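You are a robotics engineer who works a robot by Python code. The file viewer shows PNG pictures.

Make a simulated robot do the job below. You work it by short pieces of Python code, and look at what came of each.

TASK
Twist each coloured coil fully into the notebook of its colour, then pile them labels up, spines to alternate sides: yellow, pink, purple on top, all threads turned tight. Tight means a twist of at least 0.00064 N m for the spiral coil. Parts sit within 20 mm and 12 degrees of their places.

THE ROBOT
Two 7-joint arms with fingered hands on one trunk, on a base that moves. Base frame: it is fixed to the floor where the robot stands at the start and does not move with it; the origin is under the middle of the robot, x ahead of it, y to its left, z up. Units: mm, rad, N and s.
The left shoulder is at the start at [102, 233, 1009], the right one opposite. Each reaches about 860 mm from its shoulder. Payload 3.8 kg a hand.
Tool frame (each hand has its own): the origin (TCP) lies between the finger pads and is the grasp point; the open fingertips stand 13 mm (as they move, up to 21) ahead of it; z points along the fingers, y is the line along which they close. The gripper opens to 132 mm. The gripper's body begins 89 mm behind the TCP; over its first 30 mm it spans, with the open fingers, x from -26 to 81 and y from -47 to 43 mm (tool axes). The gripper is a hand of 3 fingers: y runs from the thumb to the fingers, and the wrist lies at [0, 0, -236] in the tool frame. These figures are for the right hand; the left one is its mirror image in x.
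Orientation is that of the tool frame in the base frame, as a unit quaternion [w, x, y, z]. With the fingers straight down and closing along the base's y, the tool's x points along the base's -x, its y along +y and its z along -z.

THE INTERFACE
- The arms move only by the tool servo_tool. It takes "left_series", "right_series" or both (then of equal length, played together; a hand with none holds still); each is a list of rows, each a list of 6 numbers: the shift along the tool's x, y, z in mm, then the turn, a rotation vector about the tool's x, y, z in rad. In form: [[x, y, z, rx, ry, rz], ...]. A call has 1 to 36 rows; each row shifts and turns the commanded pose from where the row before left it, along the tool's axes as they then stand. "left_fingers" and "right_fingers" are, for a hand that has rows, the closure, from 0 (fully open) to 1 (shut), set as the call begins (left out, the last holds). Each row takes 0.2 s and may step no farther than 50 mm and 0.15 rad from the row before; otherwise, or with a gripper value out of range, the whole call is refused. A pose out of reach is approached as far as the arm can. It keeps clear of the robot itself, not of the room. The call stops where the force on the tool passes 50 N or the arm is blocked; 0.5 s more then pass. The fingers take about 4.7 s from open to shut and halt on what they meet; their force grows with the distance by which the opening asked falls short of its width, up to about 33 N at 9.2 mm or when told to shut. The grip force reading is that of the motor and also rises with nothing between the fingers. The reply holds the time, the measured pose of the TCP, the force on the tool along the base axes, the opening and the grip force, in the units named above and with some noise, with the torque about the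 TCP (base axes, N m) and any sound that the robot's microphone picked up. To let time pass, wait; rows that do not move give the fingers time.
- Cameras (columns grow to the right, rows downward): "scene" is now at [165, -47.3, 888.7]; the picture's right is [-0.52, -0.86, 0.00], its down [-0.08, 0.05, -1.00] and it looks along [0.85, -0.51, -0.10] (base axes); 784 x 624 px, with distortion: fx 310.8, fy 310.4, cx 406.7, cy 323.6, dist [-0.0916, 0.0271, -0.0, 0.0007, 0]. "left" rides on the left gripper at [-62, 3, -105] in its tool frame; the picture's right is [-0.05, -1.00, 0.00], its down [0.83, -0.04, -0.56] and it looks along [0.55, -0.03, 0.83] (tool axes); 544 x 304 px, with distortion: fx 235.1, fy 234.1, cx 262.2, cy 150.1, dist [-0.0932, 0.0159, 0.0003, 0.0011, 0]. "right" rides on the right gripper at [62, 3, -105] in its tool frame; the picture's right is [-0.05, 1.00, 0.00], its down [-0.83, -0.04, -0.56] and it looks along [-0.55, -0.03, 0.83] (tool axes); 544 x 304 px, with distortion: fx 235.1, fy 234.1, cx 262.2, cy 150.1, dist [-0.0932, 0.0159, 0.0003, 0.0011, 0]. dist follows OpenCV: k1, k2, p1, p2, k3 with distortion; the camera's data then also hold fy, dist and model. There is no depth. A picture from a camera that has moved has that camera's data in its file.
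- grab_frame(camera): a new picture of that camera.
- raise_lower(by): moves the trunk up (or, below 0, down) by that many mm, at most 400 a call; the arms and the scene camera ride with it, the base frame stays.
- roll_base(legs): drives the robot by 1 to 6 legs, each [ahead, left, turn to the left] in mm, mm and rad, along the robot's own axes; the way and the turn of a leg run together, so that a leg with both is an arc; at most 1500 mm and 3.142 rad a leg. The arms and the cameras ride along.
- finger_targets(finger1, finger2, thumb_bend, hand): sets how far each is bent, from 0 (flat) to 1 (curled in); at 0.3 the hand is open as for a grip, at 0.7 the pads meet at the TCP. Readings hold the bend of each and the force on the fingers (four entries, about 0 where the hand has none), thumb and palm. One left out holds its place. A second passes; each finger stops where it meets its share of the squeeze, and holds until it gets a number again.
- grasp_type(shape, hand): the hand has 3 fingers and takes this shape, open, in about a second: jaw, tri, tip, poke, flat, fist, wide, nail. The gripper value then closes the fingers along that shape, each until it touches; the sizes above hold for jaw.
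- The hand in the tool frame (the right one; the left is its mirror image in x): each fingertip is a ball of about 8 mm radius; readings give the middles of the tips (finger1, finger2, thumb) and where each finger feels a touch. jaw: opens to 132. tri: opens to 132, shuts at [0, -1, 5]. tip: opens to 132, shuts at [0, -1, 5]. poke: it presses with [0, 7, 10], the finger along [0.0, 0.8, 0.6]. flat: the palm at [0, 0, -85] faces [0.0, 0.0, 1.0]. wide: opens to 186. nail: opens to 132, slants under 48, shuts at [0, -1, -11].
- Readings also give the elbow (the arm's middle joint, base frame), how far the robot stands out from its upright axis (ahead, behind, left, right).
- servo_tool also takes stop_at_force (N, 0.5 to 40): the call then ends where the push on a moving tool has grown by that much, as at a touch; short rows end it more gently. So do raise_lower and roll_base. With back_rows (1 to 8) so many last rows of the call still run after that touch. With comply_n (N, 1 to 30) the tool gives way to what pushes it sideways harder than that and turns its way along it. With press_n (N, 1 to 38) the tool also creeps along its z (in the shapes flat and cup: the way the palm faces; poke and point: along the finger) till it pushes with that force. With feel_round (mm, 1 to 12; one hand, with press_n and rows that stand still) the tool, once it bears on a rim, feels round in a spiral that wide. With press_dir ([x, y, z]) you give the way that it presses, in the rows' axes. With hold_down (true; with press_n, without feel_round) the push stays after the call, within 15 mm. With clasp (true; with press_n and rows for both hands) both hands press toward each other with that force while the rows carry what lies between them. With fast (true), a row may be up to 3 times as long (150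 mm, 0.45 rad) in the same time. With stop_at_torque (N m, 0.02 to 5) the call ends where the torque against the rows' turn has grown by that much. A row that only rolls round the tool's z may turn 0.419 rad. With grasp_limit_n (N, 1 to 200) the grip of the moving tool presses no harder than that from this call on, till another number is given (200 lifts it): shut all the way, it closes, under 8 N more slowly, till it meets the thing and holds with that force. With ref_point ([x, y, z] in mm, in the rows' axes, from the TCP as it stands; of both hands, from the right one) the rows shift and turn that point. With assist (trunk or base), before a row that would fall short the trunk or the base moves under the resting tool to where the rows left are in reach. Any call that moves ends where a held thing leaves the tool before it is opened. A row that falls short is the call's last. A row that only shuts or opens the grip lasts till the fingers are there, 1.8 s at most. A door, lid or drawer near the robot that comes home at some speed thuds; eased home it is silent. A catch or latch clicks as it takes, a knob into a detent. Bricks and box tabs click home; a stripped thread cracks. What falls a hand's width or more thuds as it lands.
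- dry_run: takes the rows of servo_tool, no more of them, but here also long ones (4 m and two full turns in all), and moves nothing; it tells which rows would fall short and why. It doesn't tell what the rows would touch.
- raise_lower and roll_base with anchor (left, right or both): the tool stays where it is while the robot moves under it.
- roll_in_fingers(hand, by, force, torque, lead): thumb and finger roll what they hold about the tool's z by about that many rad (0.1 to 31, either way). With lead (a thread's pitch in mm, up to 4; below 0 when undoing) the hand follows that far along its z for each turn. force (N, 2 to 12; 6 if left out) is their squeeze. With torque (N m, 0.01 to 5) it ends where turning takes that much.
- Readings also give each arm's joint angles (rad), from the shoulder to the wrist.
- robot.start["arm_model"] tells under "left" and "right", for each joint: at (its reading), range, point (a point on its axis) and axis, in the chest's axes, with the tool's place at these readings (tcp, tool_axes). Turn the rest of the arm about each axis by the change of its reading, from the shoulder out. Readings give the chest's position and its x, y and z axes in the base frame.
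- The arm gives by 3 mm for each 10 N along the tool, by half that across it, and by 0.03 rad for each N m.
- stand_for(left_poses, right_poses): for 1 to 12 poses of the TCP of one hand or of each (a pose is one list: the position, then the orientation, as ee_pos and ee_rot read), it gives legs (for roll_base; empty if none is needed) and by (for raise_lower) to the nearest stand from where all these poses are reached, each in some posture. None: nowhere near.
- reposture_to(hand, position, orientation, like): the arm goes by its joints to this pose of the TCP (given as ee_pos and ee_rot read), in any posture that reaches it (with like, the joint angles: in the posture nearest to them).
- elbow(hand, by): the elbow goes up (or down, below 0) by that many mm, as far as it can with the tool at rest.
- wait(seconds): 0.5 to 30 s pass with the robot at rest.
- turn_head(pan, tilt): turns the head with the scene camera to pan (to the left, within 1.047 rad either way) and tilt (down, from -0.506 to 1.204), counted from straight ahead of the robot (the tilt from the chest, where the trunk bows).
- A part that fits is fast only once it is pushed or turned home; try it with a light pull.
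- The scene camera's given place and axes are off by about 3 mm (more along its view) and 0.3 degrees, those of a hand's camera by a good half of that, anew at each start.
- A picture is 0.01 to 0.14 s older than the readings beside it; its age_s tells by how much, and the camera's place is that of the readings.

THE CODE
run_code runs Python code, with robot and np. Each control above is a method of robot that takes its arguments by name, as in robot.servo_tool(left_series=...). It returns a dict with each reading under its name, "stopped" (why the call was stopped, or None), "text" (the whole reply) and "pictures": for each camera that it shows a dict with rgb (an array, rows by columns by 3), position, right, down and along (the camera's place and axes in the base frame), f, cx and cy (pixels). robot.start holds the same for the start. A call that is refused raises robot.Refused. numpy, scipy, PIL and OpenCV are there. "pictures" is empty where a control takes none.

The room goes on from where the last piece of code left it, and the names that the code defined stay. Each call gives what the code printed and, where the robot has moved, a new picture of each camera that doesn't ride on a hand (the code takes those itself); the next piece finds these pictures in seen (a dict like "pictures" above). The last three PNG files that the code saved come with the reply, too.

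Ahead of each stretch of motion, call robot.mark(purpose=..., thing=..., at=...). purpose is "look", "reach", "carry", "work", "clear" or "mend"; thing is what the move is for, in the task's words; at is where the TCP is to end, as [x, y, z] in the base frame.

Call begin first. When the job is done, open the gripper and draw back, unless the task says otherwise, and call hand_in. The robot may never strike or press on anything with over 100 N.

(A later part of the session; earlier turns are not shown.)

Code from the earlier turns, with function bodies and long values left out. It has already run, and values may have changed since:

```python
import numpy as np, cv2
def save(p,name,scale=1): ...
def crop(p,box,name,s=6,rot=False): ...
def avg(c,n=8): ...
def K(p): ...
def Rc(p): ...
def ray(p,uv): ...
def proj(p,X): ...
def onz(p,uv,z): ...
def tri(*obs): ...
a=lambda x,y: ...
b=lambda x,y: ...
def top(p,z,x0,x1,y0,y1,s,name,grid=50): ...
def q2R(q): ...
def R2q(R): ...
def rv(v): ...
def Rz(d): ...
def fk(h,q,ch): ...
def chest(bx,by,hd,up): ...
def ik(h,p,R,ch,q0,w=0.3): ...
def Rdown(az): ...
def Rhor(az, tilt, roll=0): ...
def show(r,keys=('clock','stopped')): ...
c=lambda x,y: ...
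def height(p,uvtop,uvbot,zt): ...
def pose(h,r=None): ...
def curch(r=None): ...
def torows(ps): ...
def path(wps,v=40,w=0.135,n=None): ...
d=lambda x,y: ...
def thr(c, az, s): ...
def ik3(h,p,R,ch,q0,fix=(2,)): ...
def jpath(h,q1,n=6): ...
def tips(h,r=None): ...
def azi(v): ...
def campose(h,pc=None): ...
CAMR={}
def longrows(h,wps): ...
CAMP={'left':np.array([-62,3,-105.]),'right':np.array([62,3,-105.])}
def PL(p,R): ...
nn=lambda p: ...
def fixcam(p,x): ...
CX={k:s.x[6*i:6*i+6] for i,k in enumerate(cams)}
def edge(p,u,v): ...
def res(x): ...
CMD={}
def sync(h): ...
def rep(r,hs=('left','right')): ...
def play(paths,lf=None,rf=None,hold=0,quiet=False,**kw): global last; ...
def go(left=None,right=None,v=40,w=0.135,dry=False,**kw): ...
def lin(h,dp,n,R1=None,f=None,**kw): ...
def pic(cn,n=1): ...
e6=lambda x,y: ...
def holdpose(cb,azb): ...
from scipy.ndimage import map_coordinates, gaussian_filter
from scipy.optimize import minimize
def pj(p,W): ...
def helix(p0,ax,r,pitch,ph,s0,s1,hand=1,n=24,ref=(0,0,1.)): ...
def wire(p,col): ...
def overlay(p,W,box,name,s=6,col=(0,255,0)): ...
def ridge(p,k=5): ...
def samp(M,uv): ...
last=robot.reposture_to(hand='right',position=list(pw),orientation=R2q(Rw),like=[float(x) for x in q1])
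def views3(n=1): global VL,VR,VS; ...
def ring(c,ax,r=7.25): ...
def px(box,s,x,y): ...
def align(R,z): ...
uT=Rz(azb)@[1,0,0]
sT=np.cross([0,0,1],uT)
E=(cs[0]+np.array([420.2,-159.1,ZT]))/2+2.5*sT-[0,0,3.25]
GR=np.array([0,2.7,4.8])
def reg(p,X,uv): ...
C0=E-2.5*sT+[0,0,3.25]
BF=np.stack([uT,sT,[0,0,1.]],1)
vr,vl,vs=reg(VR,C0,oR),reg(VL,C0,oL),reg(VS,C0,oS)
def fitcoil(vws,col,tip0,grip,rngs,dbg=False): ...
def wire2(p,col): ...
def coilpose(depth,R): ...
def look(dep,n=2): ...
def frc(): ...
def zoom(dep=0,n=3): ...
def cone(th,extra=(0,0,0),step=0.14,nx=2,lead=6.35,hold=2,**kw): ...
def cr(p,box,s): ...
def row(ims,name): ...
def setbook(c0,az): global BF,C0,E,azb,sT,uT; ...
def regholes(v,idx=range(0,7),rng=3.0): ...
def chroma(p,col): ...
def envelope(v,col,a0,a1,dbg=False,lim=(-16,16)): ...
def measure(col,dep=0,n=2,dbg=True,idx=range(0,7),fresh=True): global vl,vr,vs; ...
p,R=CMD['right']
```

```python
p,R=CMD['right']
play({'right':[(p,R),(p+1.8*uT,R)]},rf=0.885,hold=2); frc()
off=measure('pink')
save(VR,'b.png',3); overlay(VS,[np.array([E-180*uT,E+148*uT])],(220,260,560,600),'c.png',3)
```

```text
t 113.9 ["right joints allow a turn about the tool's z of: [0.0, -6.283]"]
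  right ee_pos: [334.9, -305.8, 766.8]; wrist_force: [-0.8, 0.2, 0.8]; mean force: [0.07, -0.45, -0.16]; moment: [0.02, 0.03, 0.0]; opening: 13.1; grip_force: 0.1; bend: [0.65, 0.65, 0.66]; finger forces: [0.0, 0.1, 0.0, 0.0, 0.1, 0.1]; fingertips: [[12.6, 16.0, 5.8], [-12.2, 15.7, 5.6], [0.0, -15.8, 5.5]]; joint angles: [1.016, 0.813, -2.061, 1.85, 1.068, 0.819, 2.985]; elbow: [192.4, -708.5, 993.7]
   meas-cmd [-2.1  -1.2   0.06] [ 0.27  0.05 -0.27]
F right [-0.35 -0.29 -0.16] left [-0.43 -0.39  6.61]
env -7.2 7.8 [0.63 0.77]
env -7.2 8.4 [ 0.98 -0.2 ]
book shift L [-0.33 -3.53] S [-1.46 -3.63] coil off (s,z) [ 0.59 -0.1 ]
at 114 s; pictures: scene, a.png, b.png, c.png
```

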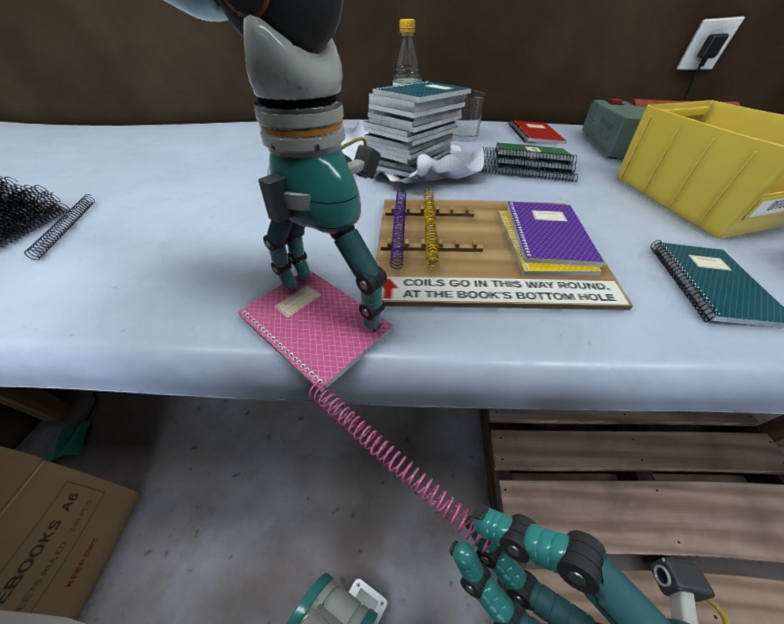

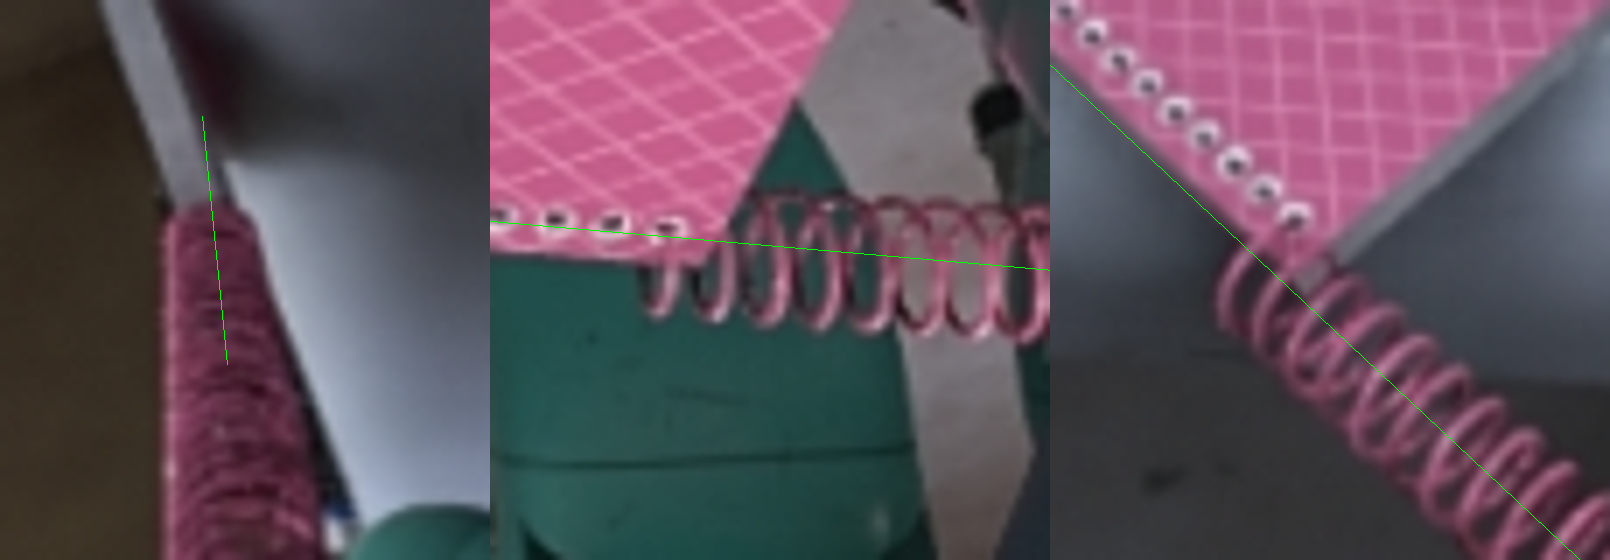

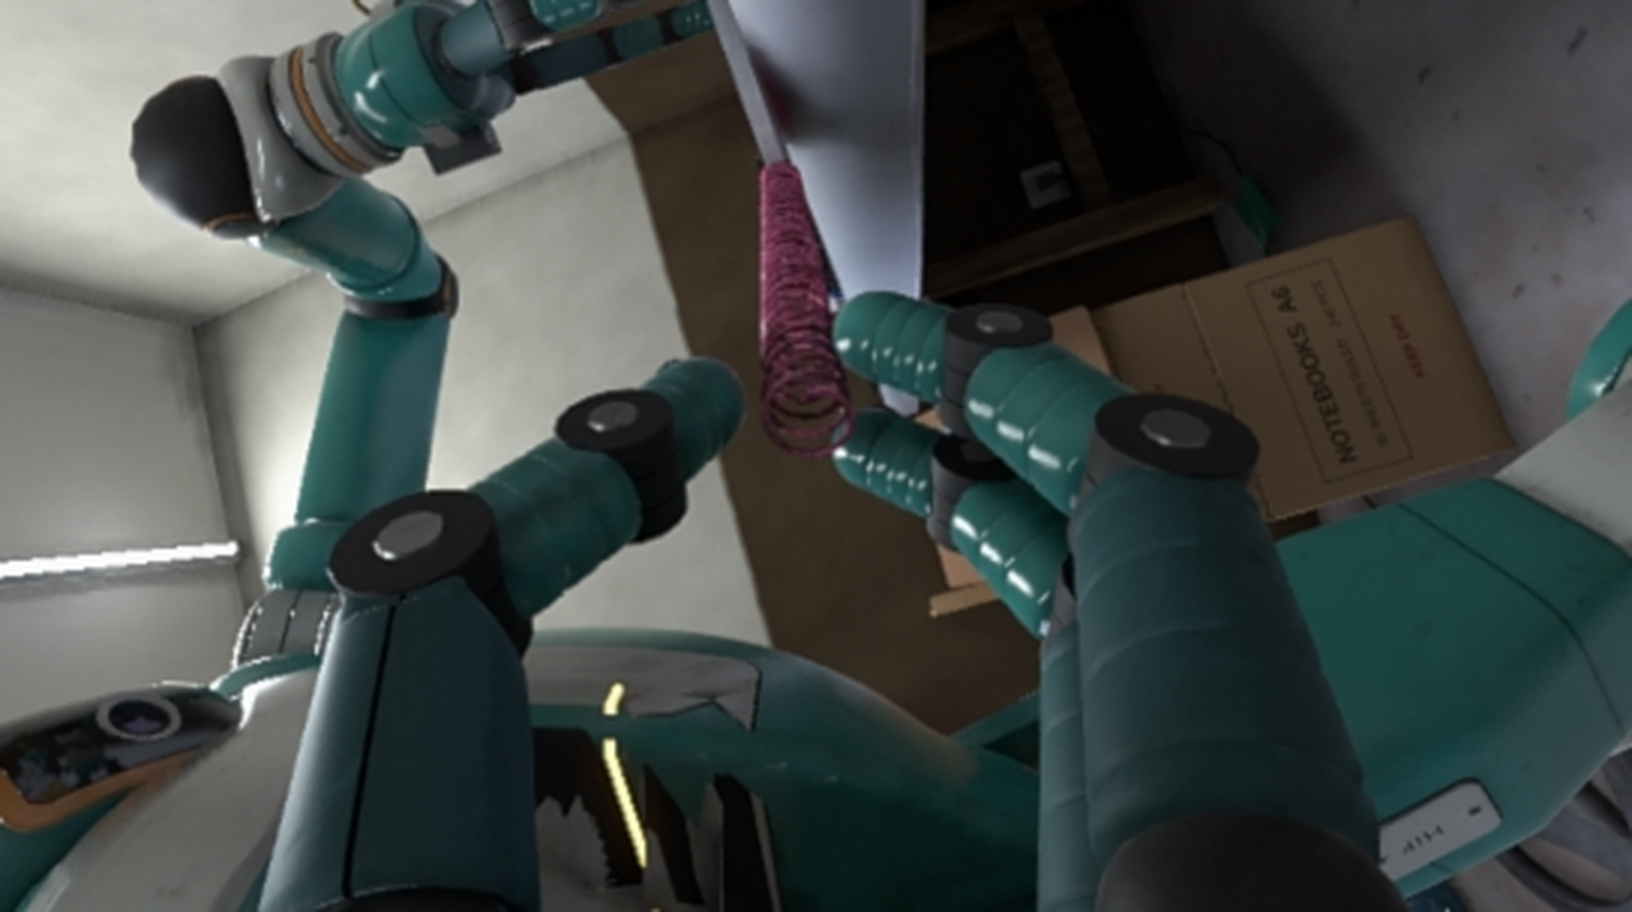

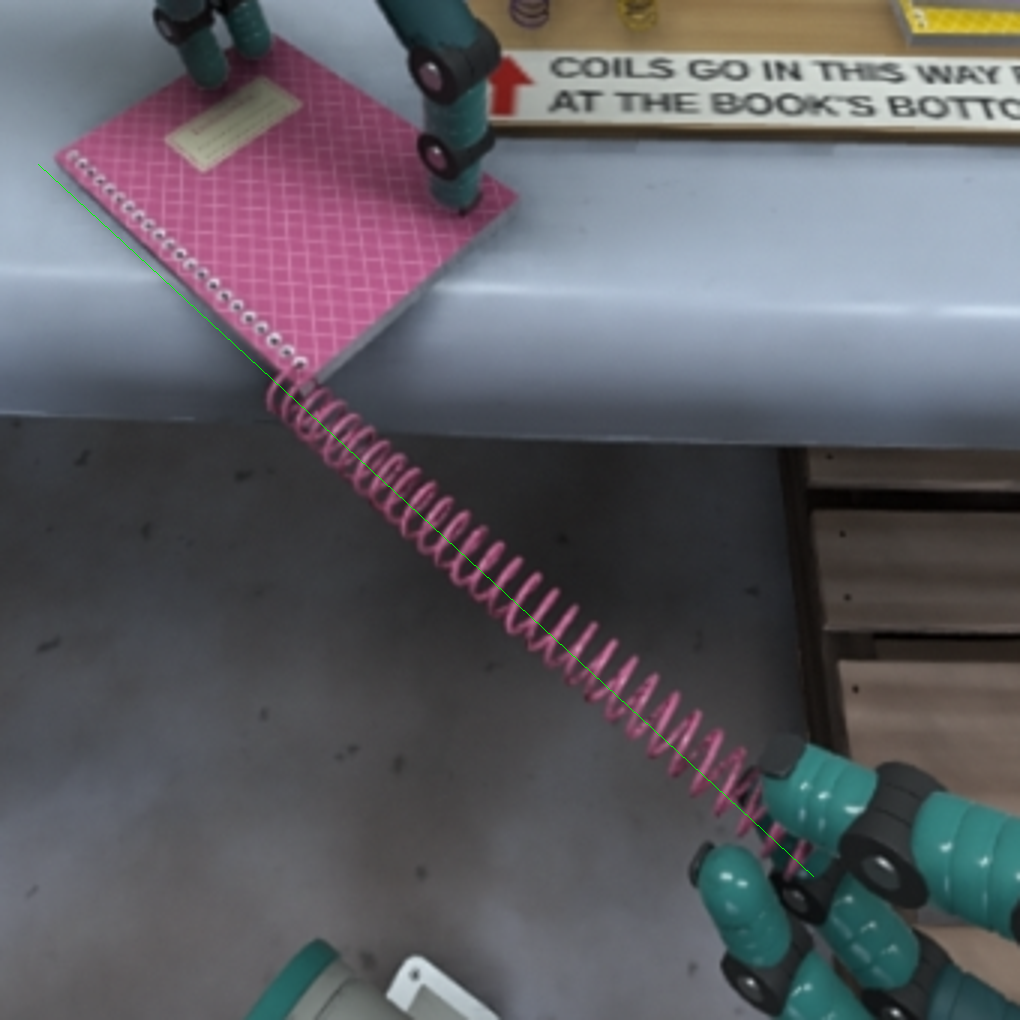

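```python
AXO=2.5; setbook(C0-1.5*uT-3.0*sT,60.0)
def rollrows(th,lead=6.35,extra=(0,0,0),R1=None,step=0.4187):
    p,R=CMD['right']; g=p+R@GR; n=int(np.ceil(abs(th)/step-1e-3)); ps=[(p,R)]
    for i in range(1,n+1):
        a_=th*i/n; Ri=R@rv([0,0,a_]); ps.append((g+R[:,2]*lead*a_/2/np.pi+BF@np.array(extra,float)*i/n-Ri@GR,Ri))
    return ps
def brief(tag):
    r=last; print(tag,'t',r['clock'],'F',BF.T@np.array(r.get('right_mean force',r['right_wrist_force'])),'ff',[r['right_finger forces'][i] for i in (0,1,4)],'op',r['right_opening'],'q',r['right_joint angles'],'L',BF.T@np.array(r['left_wrist_force']),[r['left_finger forces'][i] for i in (0,1,4)],[l for l in r['text'].split('\n') if 'sound' in l or 'heard' in l])
OPEN=0.86
def back(th=6.28,extra=(0,0,0),R1=None):
    p,R=CMD['right']; R1=R if R1 is None else R1
    if not play({'right':[(p,R),(p+R@GR-R1@GR,R1)]},rf=OPEN,quiet=True): return False
    ok=play({'right':rollrows(-th,0,extra)},quiet=True); brief('back'); return ok
def shut(lim=6):
    p,R=CMD['right']; ok=play({'right':[(p,R),(p,R)]},rf=1.0,grasp_limit_n=lim,quiet=True); brief('shut'); return ok and last['right_finger forces'][4]>1.5
def fwd(th=6.28,extra=(0,0,0),**kw):
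    ok=play({'right':rollrows(th,6.35,extra)},quiet=True,**kw); brief('fwd '); return ok
def see():
    views3(1); save(VR,'a.png',2); save(VL,'b.png',2); overlay(VS,[np.array([E-180*uT,E+148*uT])],(220,260,560,600),'c.png',3)
ok=back(6.7,R1=align(CMD['right'][1],uT))
see()
```

```text
back t 118.2 F [0.73 0.54 0.4 ] ff [0.0, 0.0, 0.1] op 15.5 q [0.005, 0.588, -0.686, 1.815, -0.944, 0.766, -2.145] L [-0.21  0.57  7.6 ] [4.2, 0.0, 3.4] []
at 118 s; pictures: scene, a.png, b.png, c.png
```

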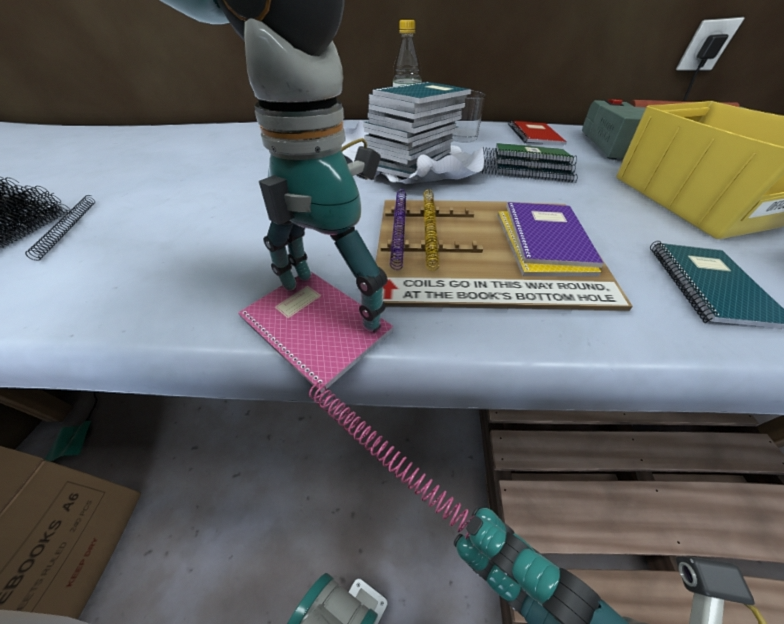

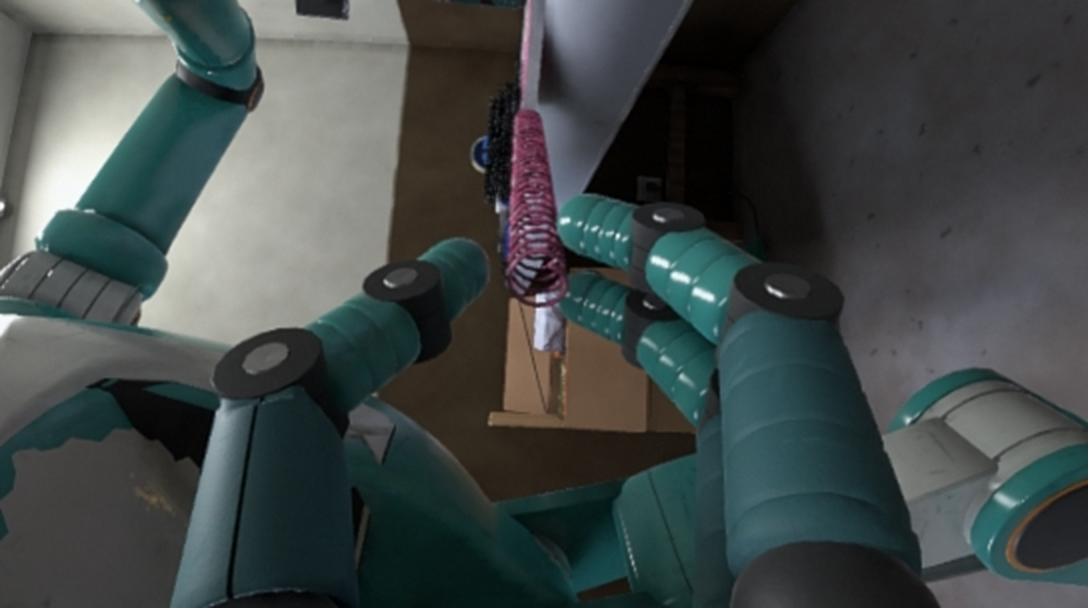

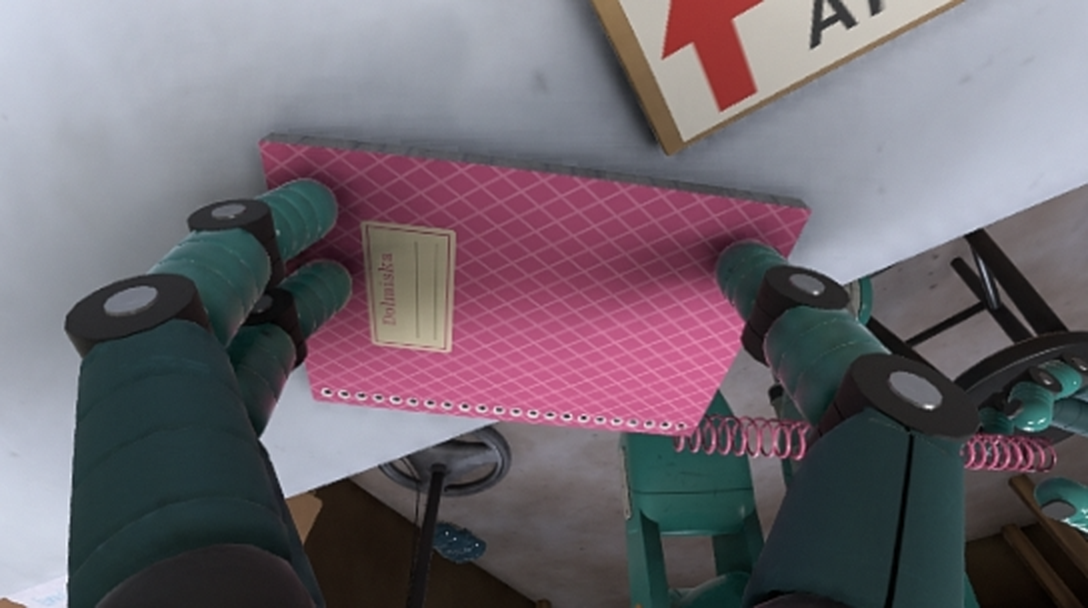

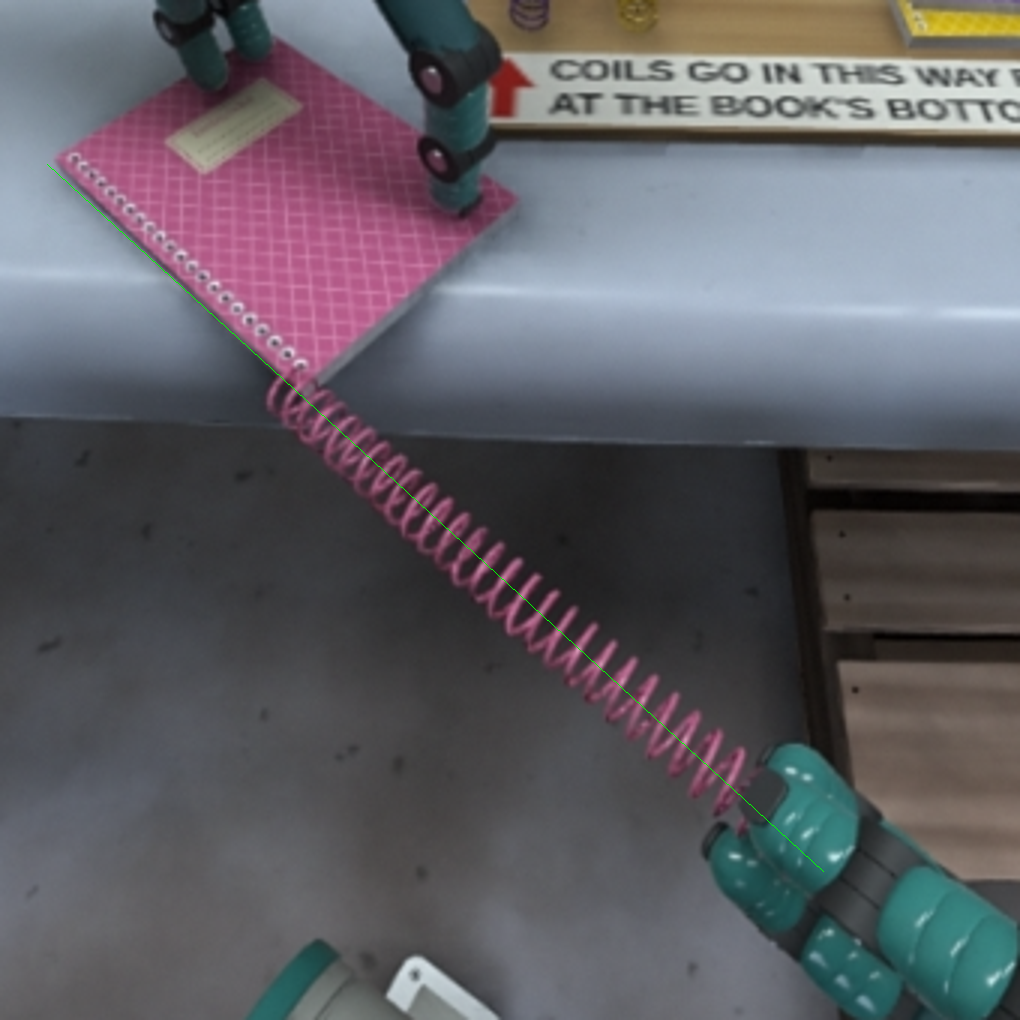

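```python
ok=shut() and fwd(6.28,stop_at_force=5)
see()
```

```text
shut t 119.3 F [0.37 0.38 0.47] ff [2.9, 3.8, 6.2] op 6.6 q [0.005, 0.588, -0.688, 1.817, -0.944, 0.764, -2.145] L [-1.01  0.34  7.7 ] [3.4, 0.0, 3.7] []
fwd  t 122.8 F [ 0.29 -0.3   0.1 ] ff [3.3, 3.8, 5.8] op 5.9 q [0.953, 0.813, -1.99, 1.834, 1.023, 0.796, 2.588] L [-0.61 -0.35  6.6 ] [1.3, 0.0, 5.4] []
at 123 s; pictures: scene, a.png, b.png, c.png
```

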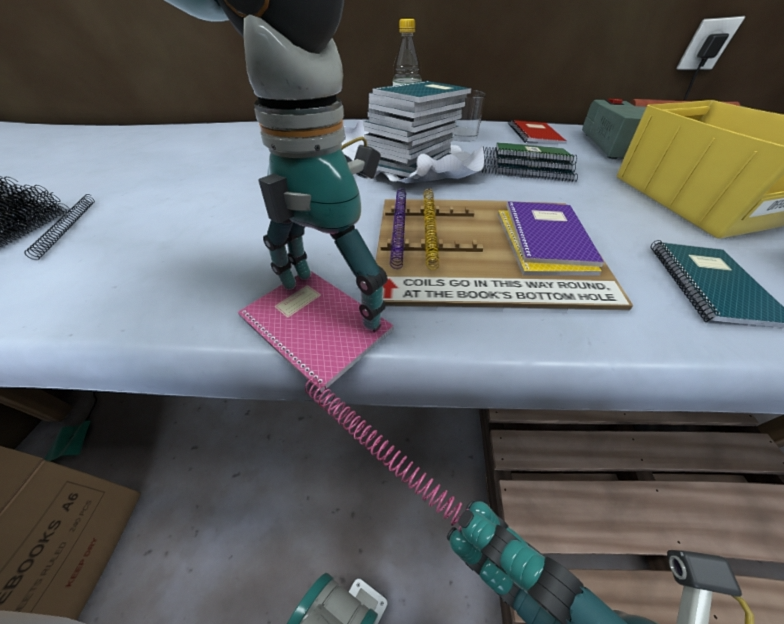

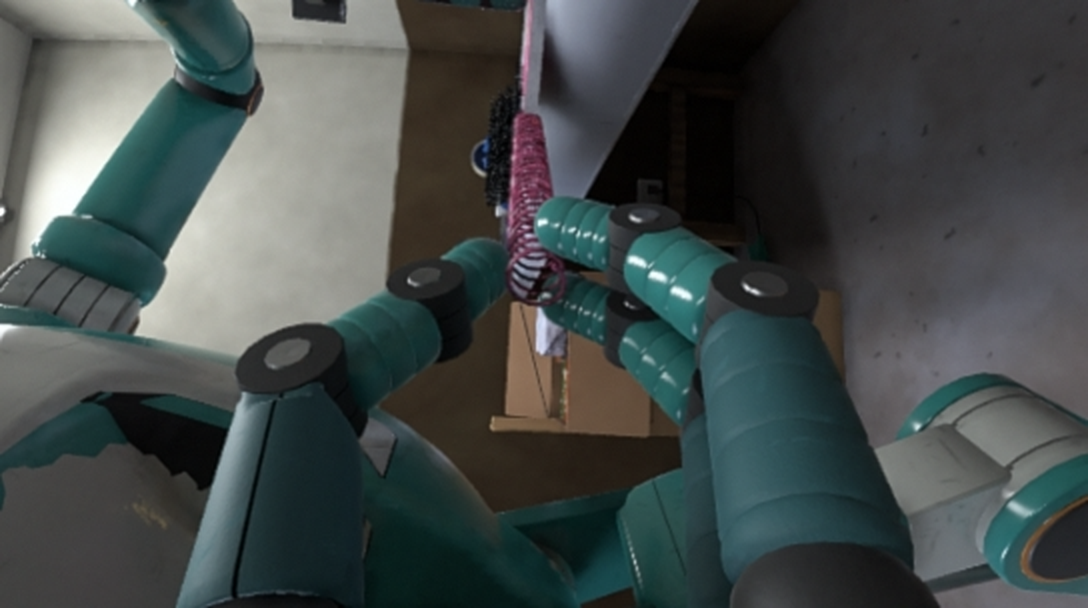

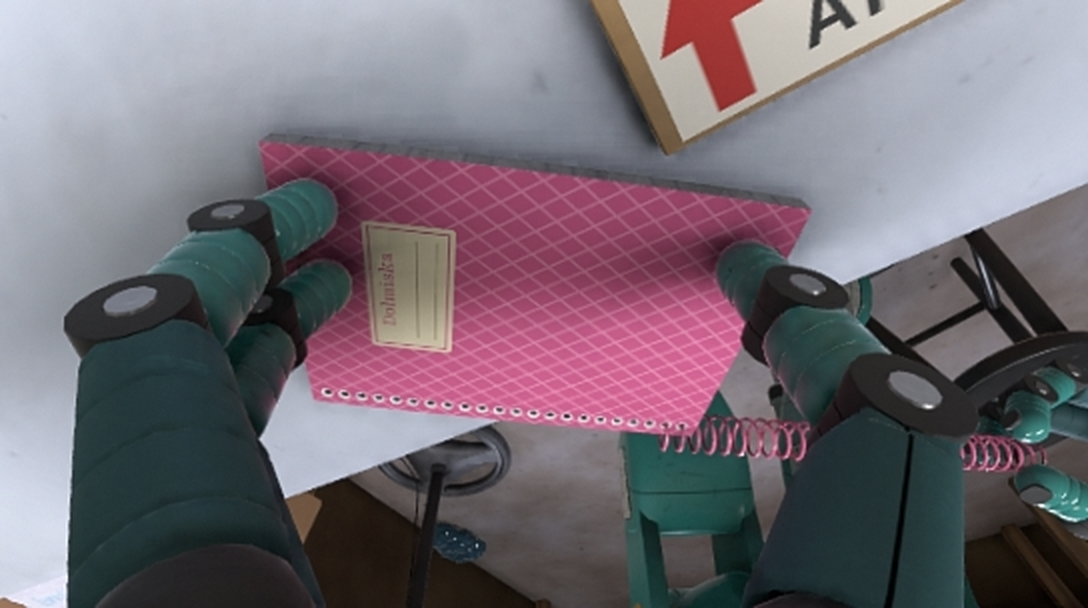

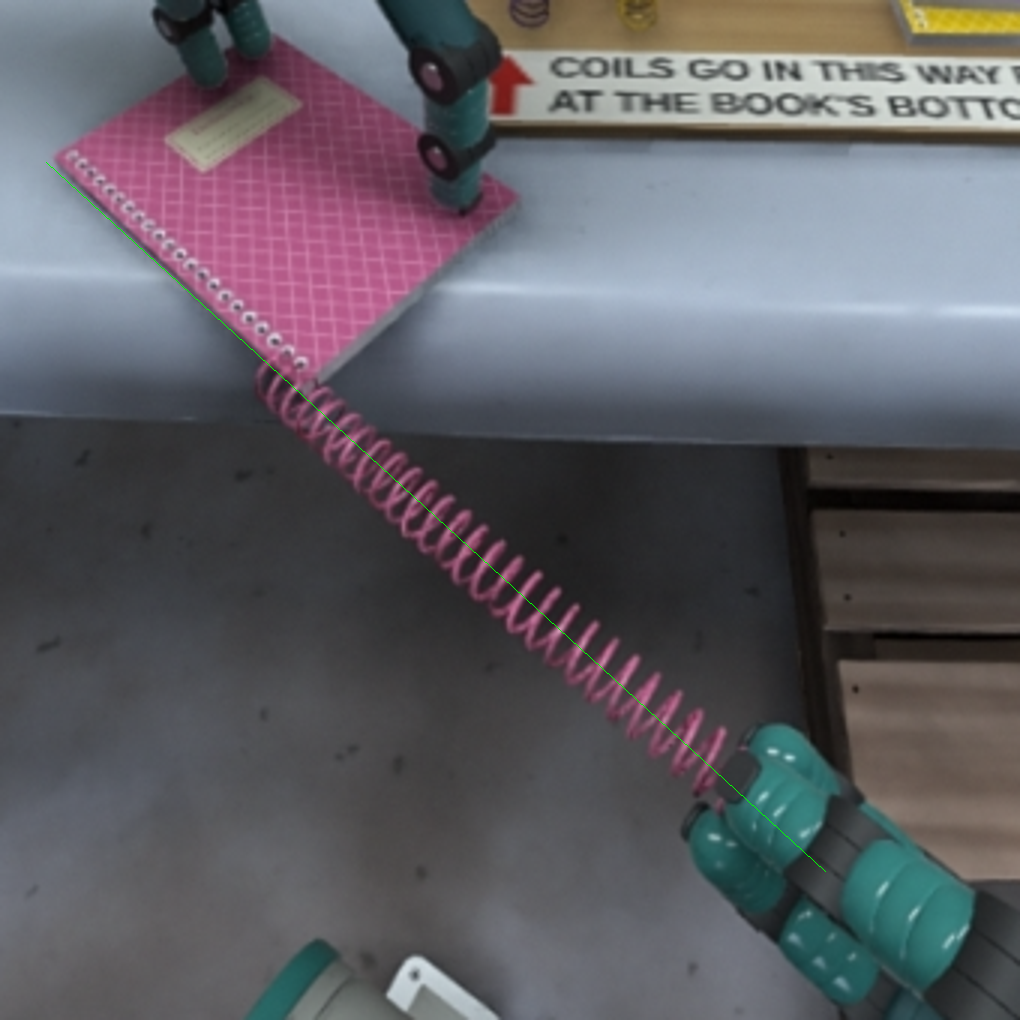

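```python
import re
def allowed():
    m=re.search(r"right joints allow a turn about the tool's z of: \[([-\d.]+), ([-\d.]+)\]",last['text']); return (float(m[1]),float(m[2])) if m else (6.3,-6.3)
DEP=12.7
def stroke(thb=7.1,thf=7.1,eb=(0,0,0),ef=(0,0,0),lim=6,saf=5):
    global DEP
    ok=back(thb,eb); a1=allowed()
    ok=ok and shut(lim) and fwd(thf,ef,stop_at_force=saf)
    if ok: DEP+=thf*6.35/2/np.pi
    print('== depth',round(DEP,1),'margins',a1[1],allowed()[0]); return ok and np.linalg.norm(last['right_wrist_force'])<4
ok=stroke(6.9) and stroke() and stroke()
see()
```

```text
back t 127.7 F [ 0.16 -0.48  0.  ] ff [0.0, 0.0, 0.0] op 17.1 q [-0.051, 0.497, -0.595, 1.813, -1.082, 0.848, -2.69] L [0.39 0.92 6.7 ] [3.7, 0.1, 3.8] []
shut t 129.0 F [ 0.61 -0.13 -0.03] ff [2.7, 3.5, 5.3] op 7.2 q [-0.049, 0.499, -0.599, 1.813, -1.08, 0.846, -2.684] L [ 0.2  -0.35  6.4 ] [3.8, 0.0, 3.2] []
fwd  t 132.9 F [ 1.   -0.93 -0.3 ] ff [2.6, 3.5, 5.3] op 7.2 q [0.983, 0.784, -2.021, 1.822, 1.059, 0.822, 2.772] L [-1.19 -0.34  5.3 ] [3.6, 0.0, 2.7] []
== depth 19.9 margins -0.349 0.349
back t 138.0 F [-0.19  0.12  0.2 ] ff [0.0, 0.0, 0.0] op 18.0 q [-0.042, 0.487, -0.609, 1.808, -1.087, 0.834, -2.693] L [-0.38  1.05  6.6 ] [4.1, 0.0, 2.5] []
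shut t 139.2 F [ 0.06 -0.29 -0.06] ff [2.0, 2.8, 3.9] op 6.9 q [-0.04, 0.489, -0.611, 1.808, -1.086, 0.834, -2.69] L [0.36 0.78 7.  ] [2.6, 0.0, 4.6] []
fwd  t 143.1 F [ 0.77 -0.13  0.4 ] ff [3.2, 3.1, 5.3] op 6.9 q [0.981, 0.77, -2.012, 1.824, 1.08, 0.808, 2.754] L [ 0.5  -0.87  6.9 ] [3.5, 0.1, 4.1] []
== depth 27.1 margins -0.349 0.349
back t 148.2 F [-0.07 -0.27  0.3 ] ff [0.0, 0.1, 0.0] op 16.2 q [-0.03, 0.478, -0.625, 1.805, -1.096, 0.82, -2.681] L [0.81 1.39 6.9 ] [3.3, 0.1, 3.7] []
shut t 149.3 F [ 0.33 -0.15 -0.15] ff [3.0, 3.3, 5.4] op 7.0 q [-0.03, 0.48, -0.627, 1.806, -1.096, 0.815, -2.677] L [-0.23 -0.6   7.5 ] [2.1, 0.0, 4.9] []
fwd  t 153.3 F [ 0.8  -0.58  0.2 ] ff [3.3, 3.5, 5.1] op 7.1 q [0.972, 0.759, -1.99, 1.819, 1.077, 0.782, 2.761] L [-0.17 -0.91  6.9 ] [3.5, 0.1, 3.7] []
== depth 34.2 margins -0.349 0.349
at 153 s; pictures: scene, a.png, b.png, c.png
```

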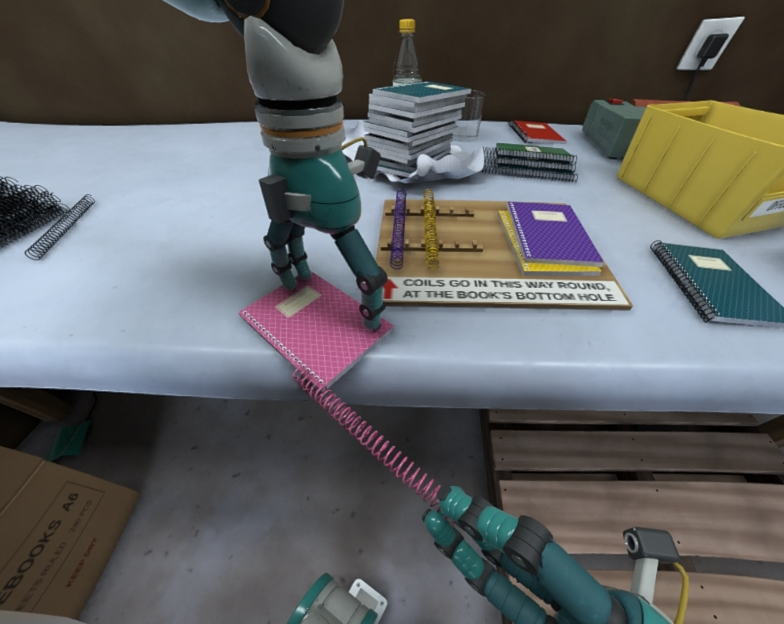

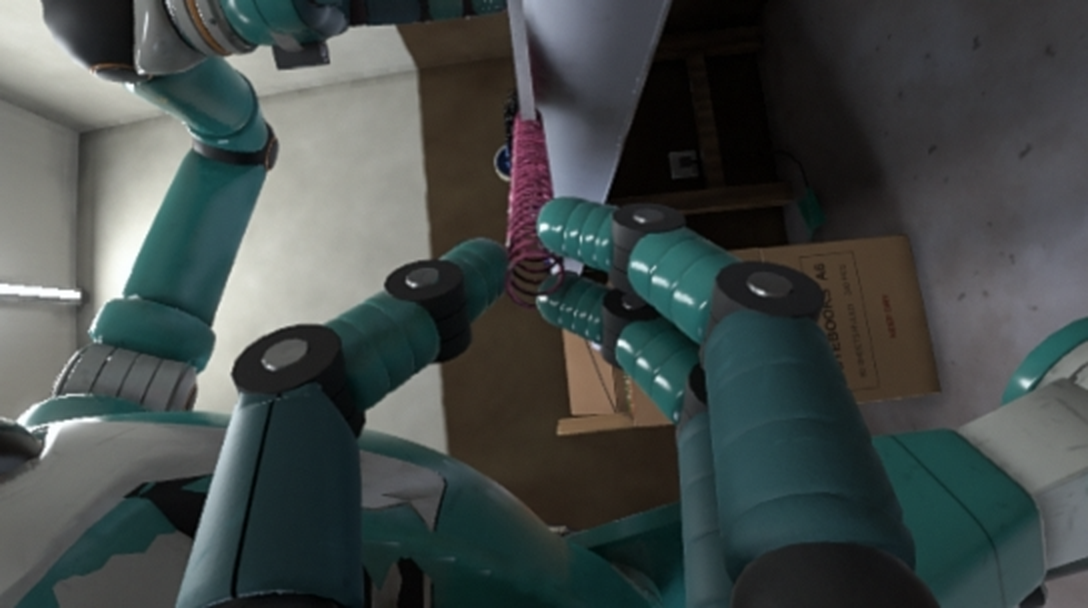

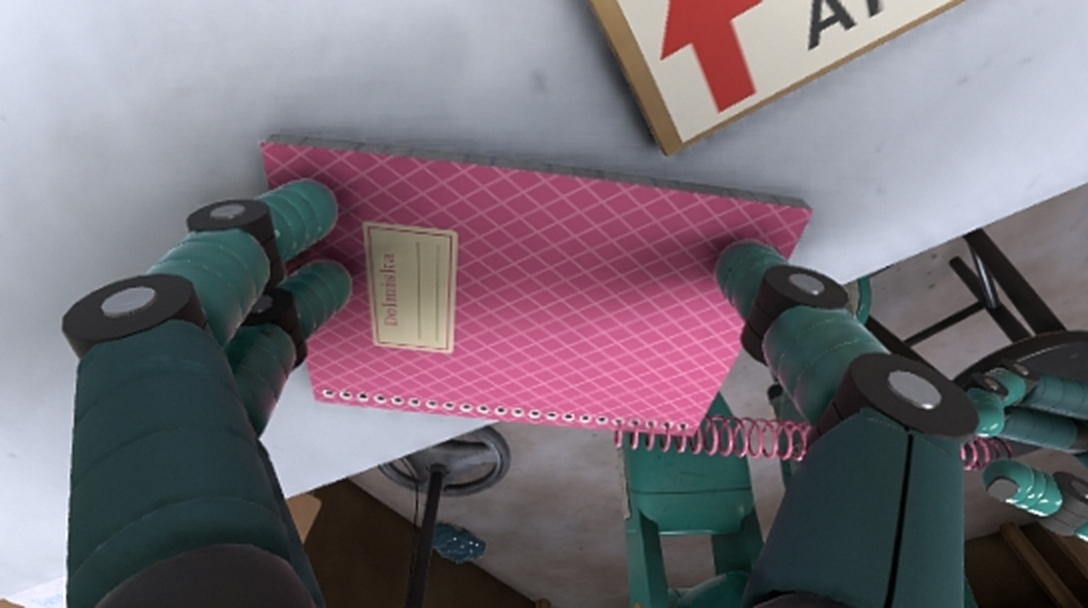

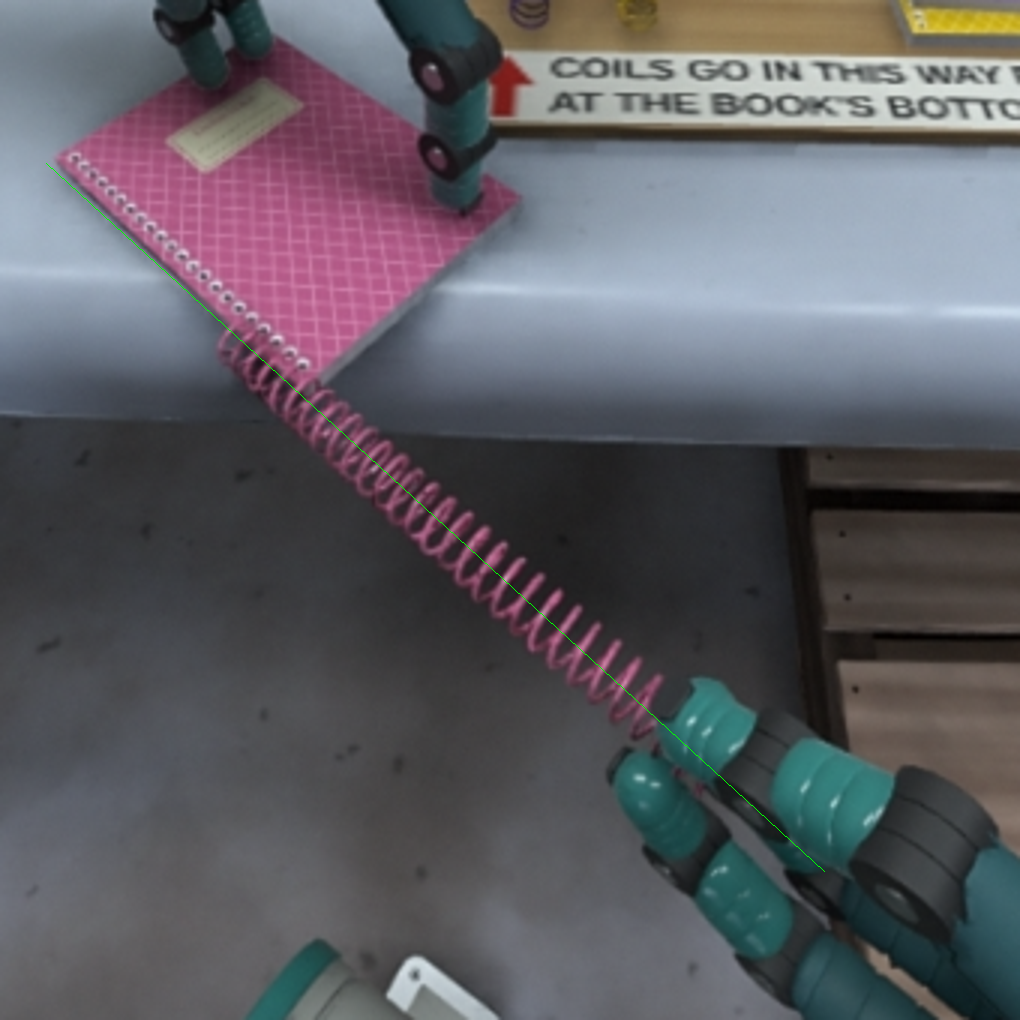

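```python
EF=np.array([0.7,-0.3,0]); 
for i in range(4):
    ok=stroke(eb=-EF,ef=EF,saf=4)
    if not ok: break
see()
```

```text
back t 158.4 F [0.09 0.05 0.7 ] ff [0.0, 0.0, 0.1] op 18.2 q [-0.023, 0.466, -0.63, 1.803, -1.114, 0.812, -2.67] L [-0.83 -0.36  7.5 ] [3.2, 0.1, 4.7] []
shut t 159.7 F [-0.1  -0.17 -0.03] ff [3.1, 2.6, 5.2] op 7.9 q [-0.023, 0.468, -0.632, 1.803, -1.112, 0.81, -2.665] L [-0.99 -0.69  7.  ] [3.0, 0.1, 4.2] []
fwd  t 163.6 F [-0.47 -0.39 -0.3 ] ff [3.3, 3.2, 5.2] op 7.6 q [0.974, 0.74, -1.986, 1.819, 1.108, 0.777, 2.735] L [ 1.49 -0.99  4.1 ] [1.8, 0.0, 2.8] []
== depth 41.4 margins -0.349 0.349
back t 168.8 F [ 0.46 -0.2  -0.9 ] ff [0.0, 0.0, 0.1] op 18.0 q [-0.014, 0.459, -0.658, 1.803, -1.121, 0.777, -2.667] L [ 1.01 -0.34  7.2 ] [3.0, 0.0, 4.8] []
shut t 170.1 F [0.09 0.07 0.01] ff [3.3, 3.2, 6.1] op 6.1 q [-0.012, 0.461, -0.66, 1.803, -1.119, 0.775, -2.662] L [ 0.6  -0.23  7.4 ] [3.1, 0.1, 3.9] []
fwd  t 174.0 F [-1.29  0.64 -0.7 ] ff [4.0, 4.0, 6.4] op 6.1 q [0.974, 0.719, -1.976, 1.808, 1.117, 0.77, 2.731] L [0.66 0.26 6.2 ] [3.4, 0.1, 3.1] []
== depth 48.6 margins -0.349 0.349
back t 179.3 F [-0.31 -0.06  0.2 ] ff [0.0, 0.0, 0.0] op 17.4 q [-0.003, 0.443, -0.667, 1.798, -1.134, 0.77, -2.656] L [0.04 0.14 8.8 ] [3.6, 0.0, 4.7] []
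shut t 180.5 F [0.22 0.01 0.06] ff [2.3, 2.6, 4.4] op 6.1 q [-0.002, 0.443, -0.668, 1.796, -1.133, 0.768, -2.655] L [-0.56 -0.44  7.5 ] [4.2, 0.0, 3.7] []
fwd  t 184.4 F [-0.2   0.35 -0.1 ] ff [3.4, 4.0, 5.6] op 6.7 q [0.962, 0.703, -1.953, 1.803, 1.124, 0.747, 2.723] L [0.3  0.29 7.4 ] [4.0, 0.0, 2.8] []
== depth 55.8 margins -0.349 0.349
back t 189.8 F [-0.37  0.25  0.  ] ff [0.1, 0.0, 0.1] op 17.5 q [0.016, 0.44, -0.693, 1.798, -1.136, 0.738, -2.653] L [-0.1   0.17  6.2 ] [3.5, 0.0, 3.7] []
shut t 191.0 F [ 0.08 -0.24  0.23] ff [1.8, 3.1, 3.9] op 7.7 q [0.017, 0.44, -0.695, 1.796, -1.134, 0.737, -2.648] L [-1.38 -0.22  6.5 ] [3.9, 0.1, 2.9] []
fwd  t 194.9 F [ 0.01 -0.22  1.1 ] ff [3.3, 3.1, 6.7] op 5.9 q [0.967, 0.686, -1.946, 1.803, 1.148, 0.731, 2.707] L [ 0.32 -1.55  6.3 ] [2.9, 0.5, 3.3] []
== depth 62.9 margins -0.349 0.349
at 195 s; pictures: scene, a.png, b.png, c.png
```

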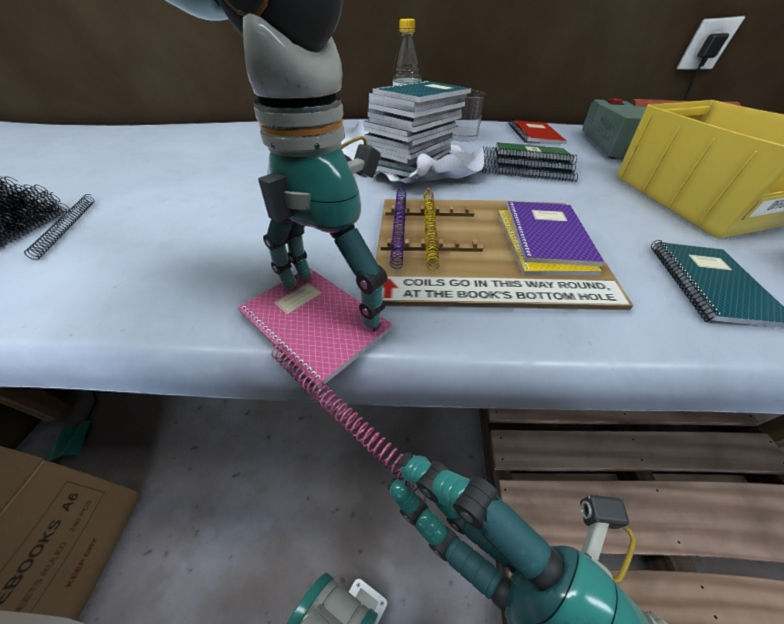

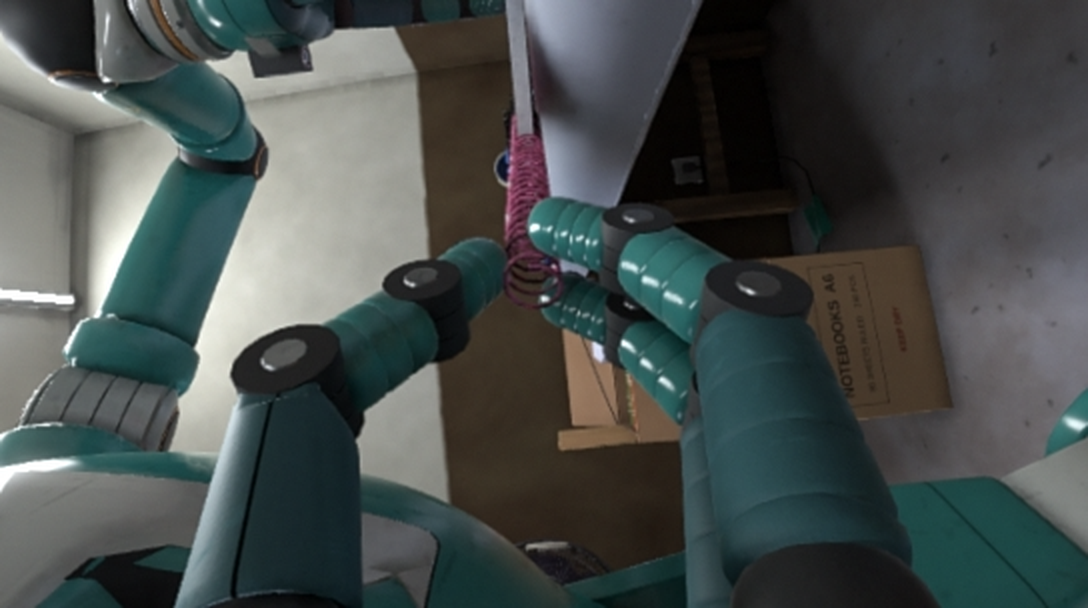

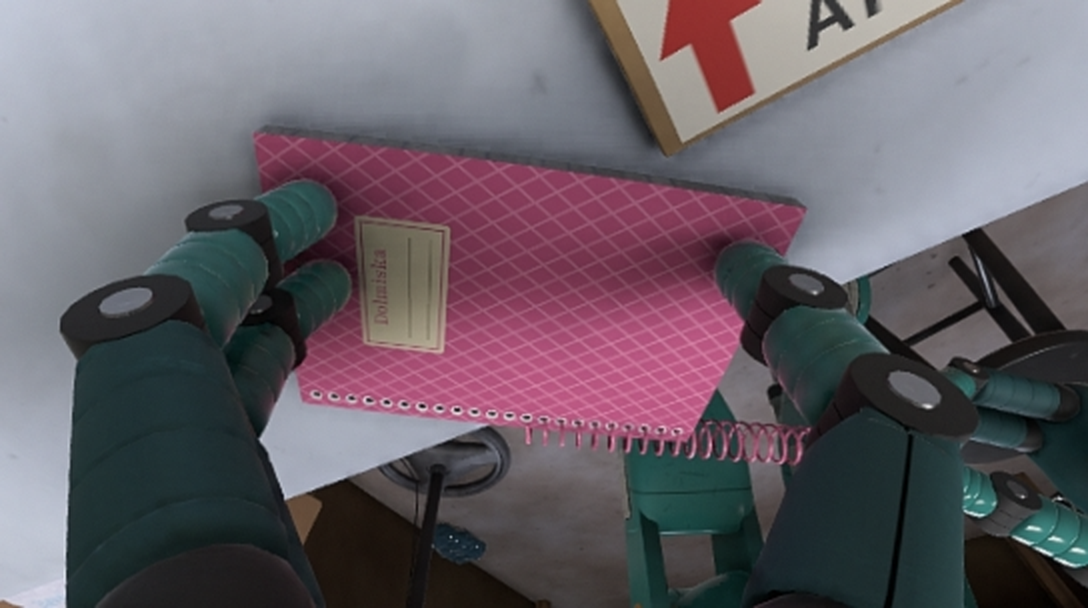

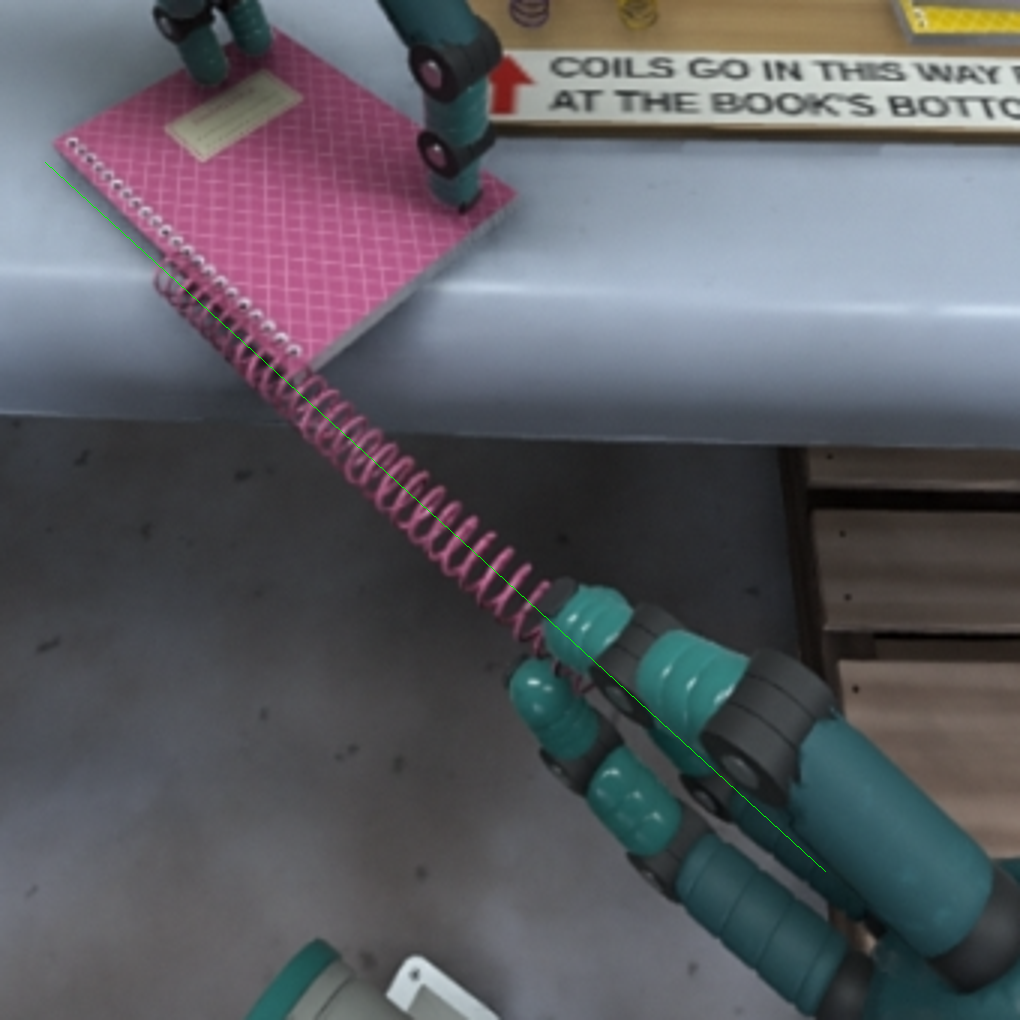

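```python
def toolcam(h,p):
    q=dict(p); q['position']=CAMP[h].copy(); q['right'],q['down'],q['along']=CAMR[h].T; return fixcam(q,CX[h])
COL='pink'
def tail(dbg=False):
    v=toolcam('right',robot.grab_frame(camera='right')['pictures']['right']); M=gaussian_filter(np.minimum(chroma(v,COL),0.2),0.6)
    t=np.linspace(0,2*np.pi,48,endpoint=False); cs=np.stack([np.cos(t),np.sin(t),0*t],1); lowr=cs[cs[:,0]<0.2]
    def sc(x):
        c_=np.array([x[0],x[1],-3.]); return -(samp(M,pj(v,c_+7.25*cs)).mean()-0.7*samp(M,pj(v,c_+9.6*lowr)).mean())
    g=np.arange(-7,7.1,1); x0=min([(a_,b_+2.7) for a_ in g for b_ in g],key=sc)
    s=minimize(sc,x0,method='Nelder-Mead',options=dict(initial_simplex=np.array(x0)+[[0,0],[.6,0],[0,.6]]))
    if dbg: overlay(v,np.array([s.x[0],s.x[1],-3.])+7.25*cs,(215,50,320,170),dbg,7)
    return s.x,-s.fun
p,R=CMD['right']; play({'right':[(p,R),(p+[0,0,2.5],R)]},rf=OPEN,quiet=True); brief('open')
print(tail('a.png'))
```

```text
open t 195.5 F [-0.49 -0.75 -0.8 ] ff [0.6, 0.8, 0.0] op 9.0 q [0.969, 0.691, -1.941, 1.812, 1.152, 0.723, 2.697] L [-0.06  0.31  7.1 ] [4.0, 0.0, 3.0] []
(array([-1.61,  3.58]), np.float64(0.10196032139444704))
at 196 s; pictures: scene, a.png
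```

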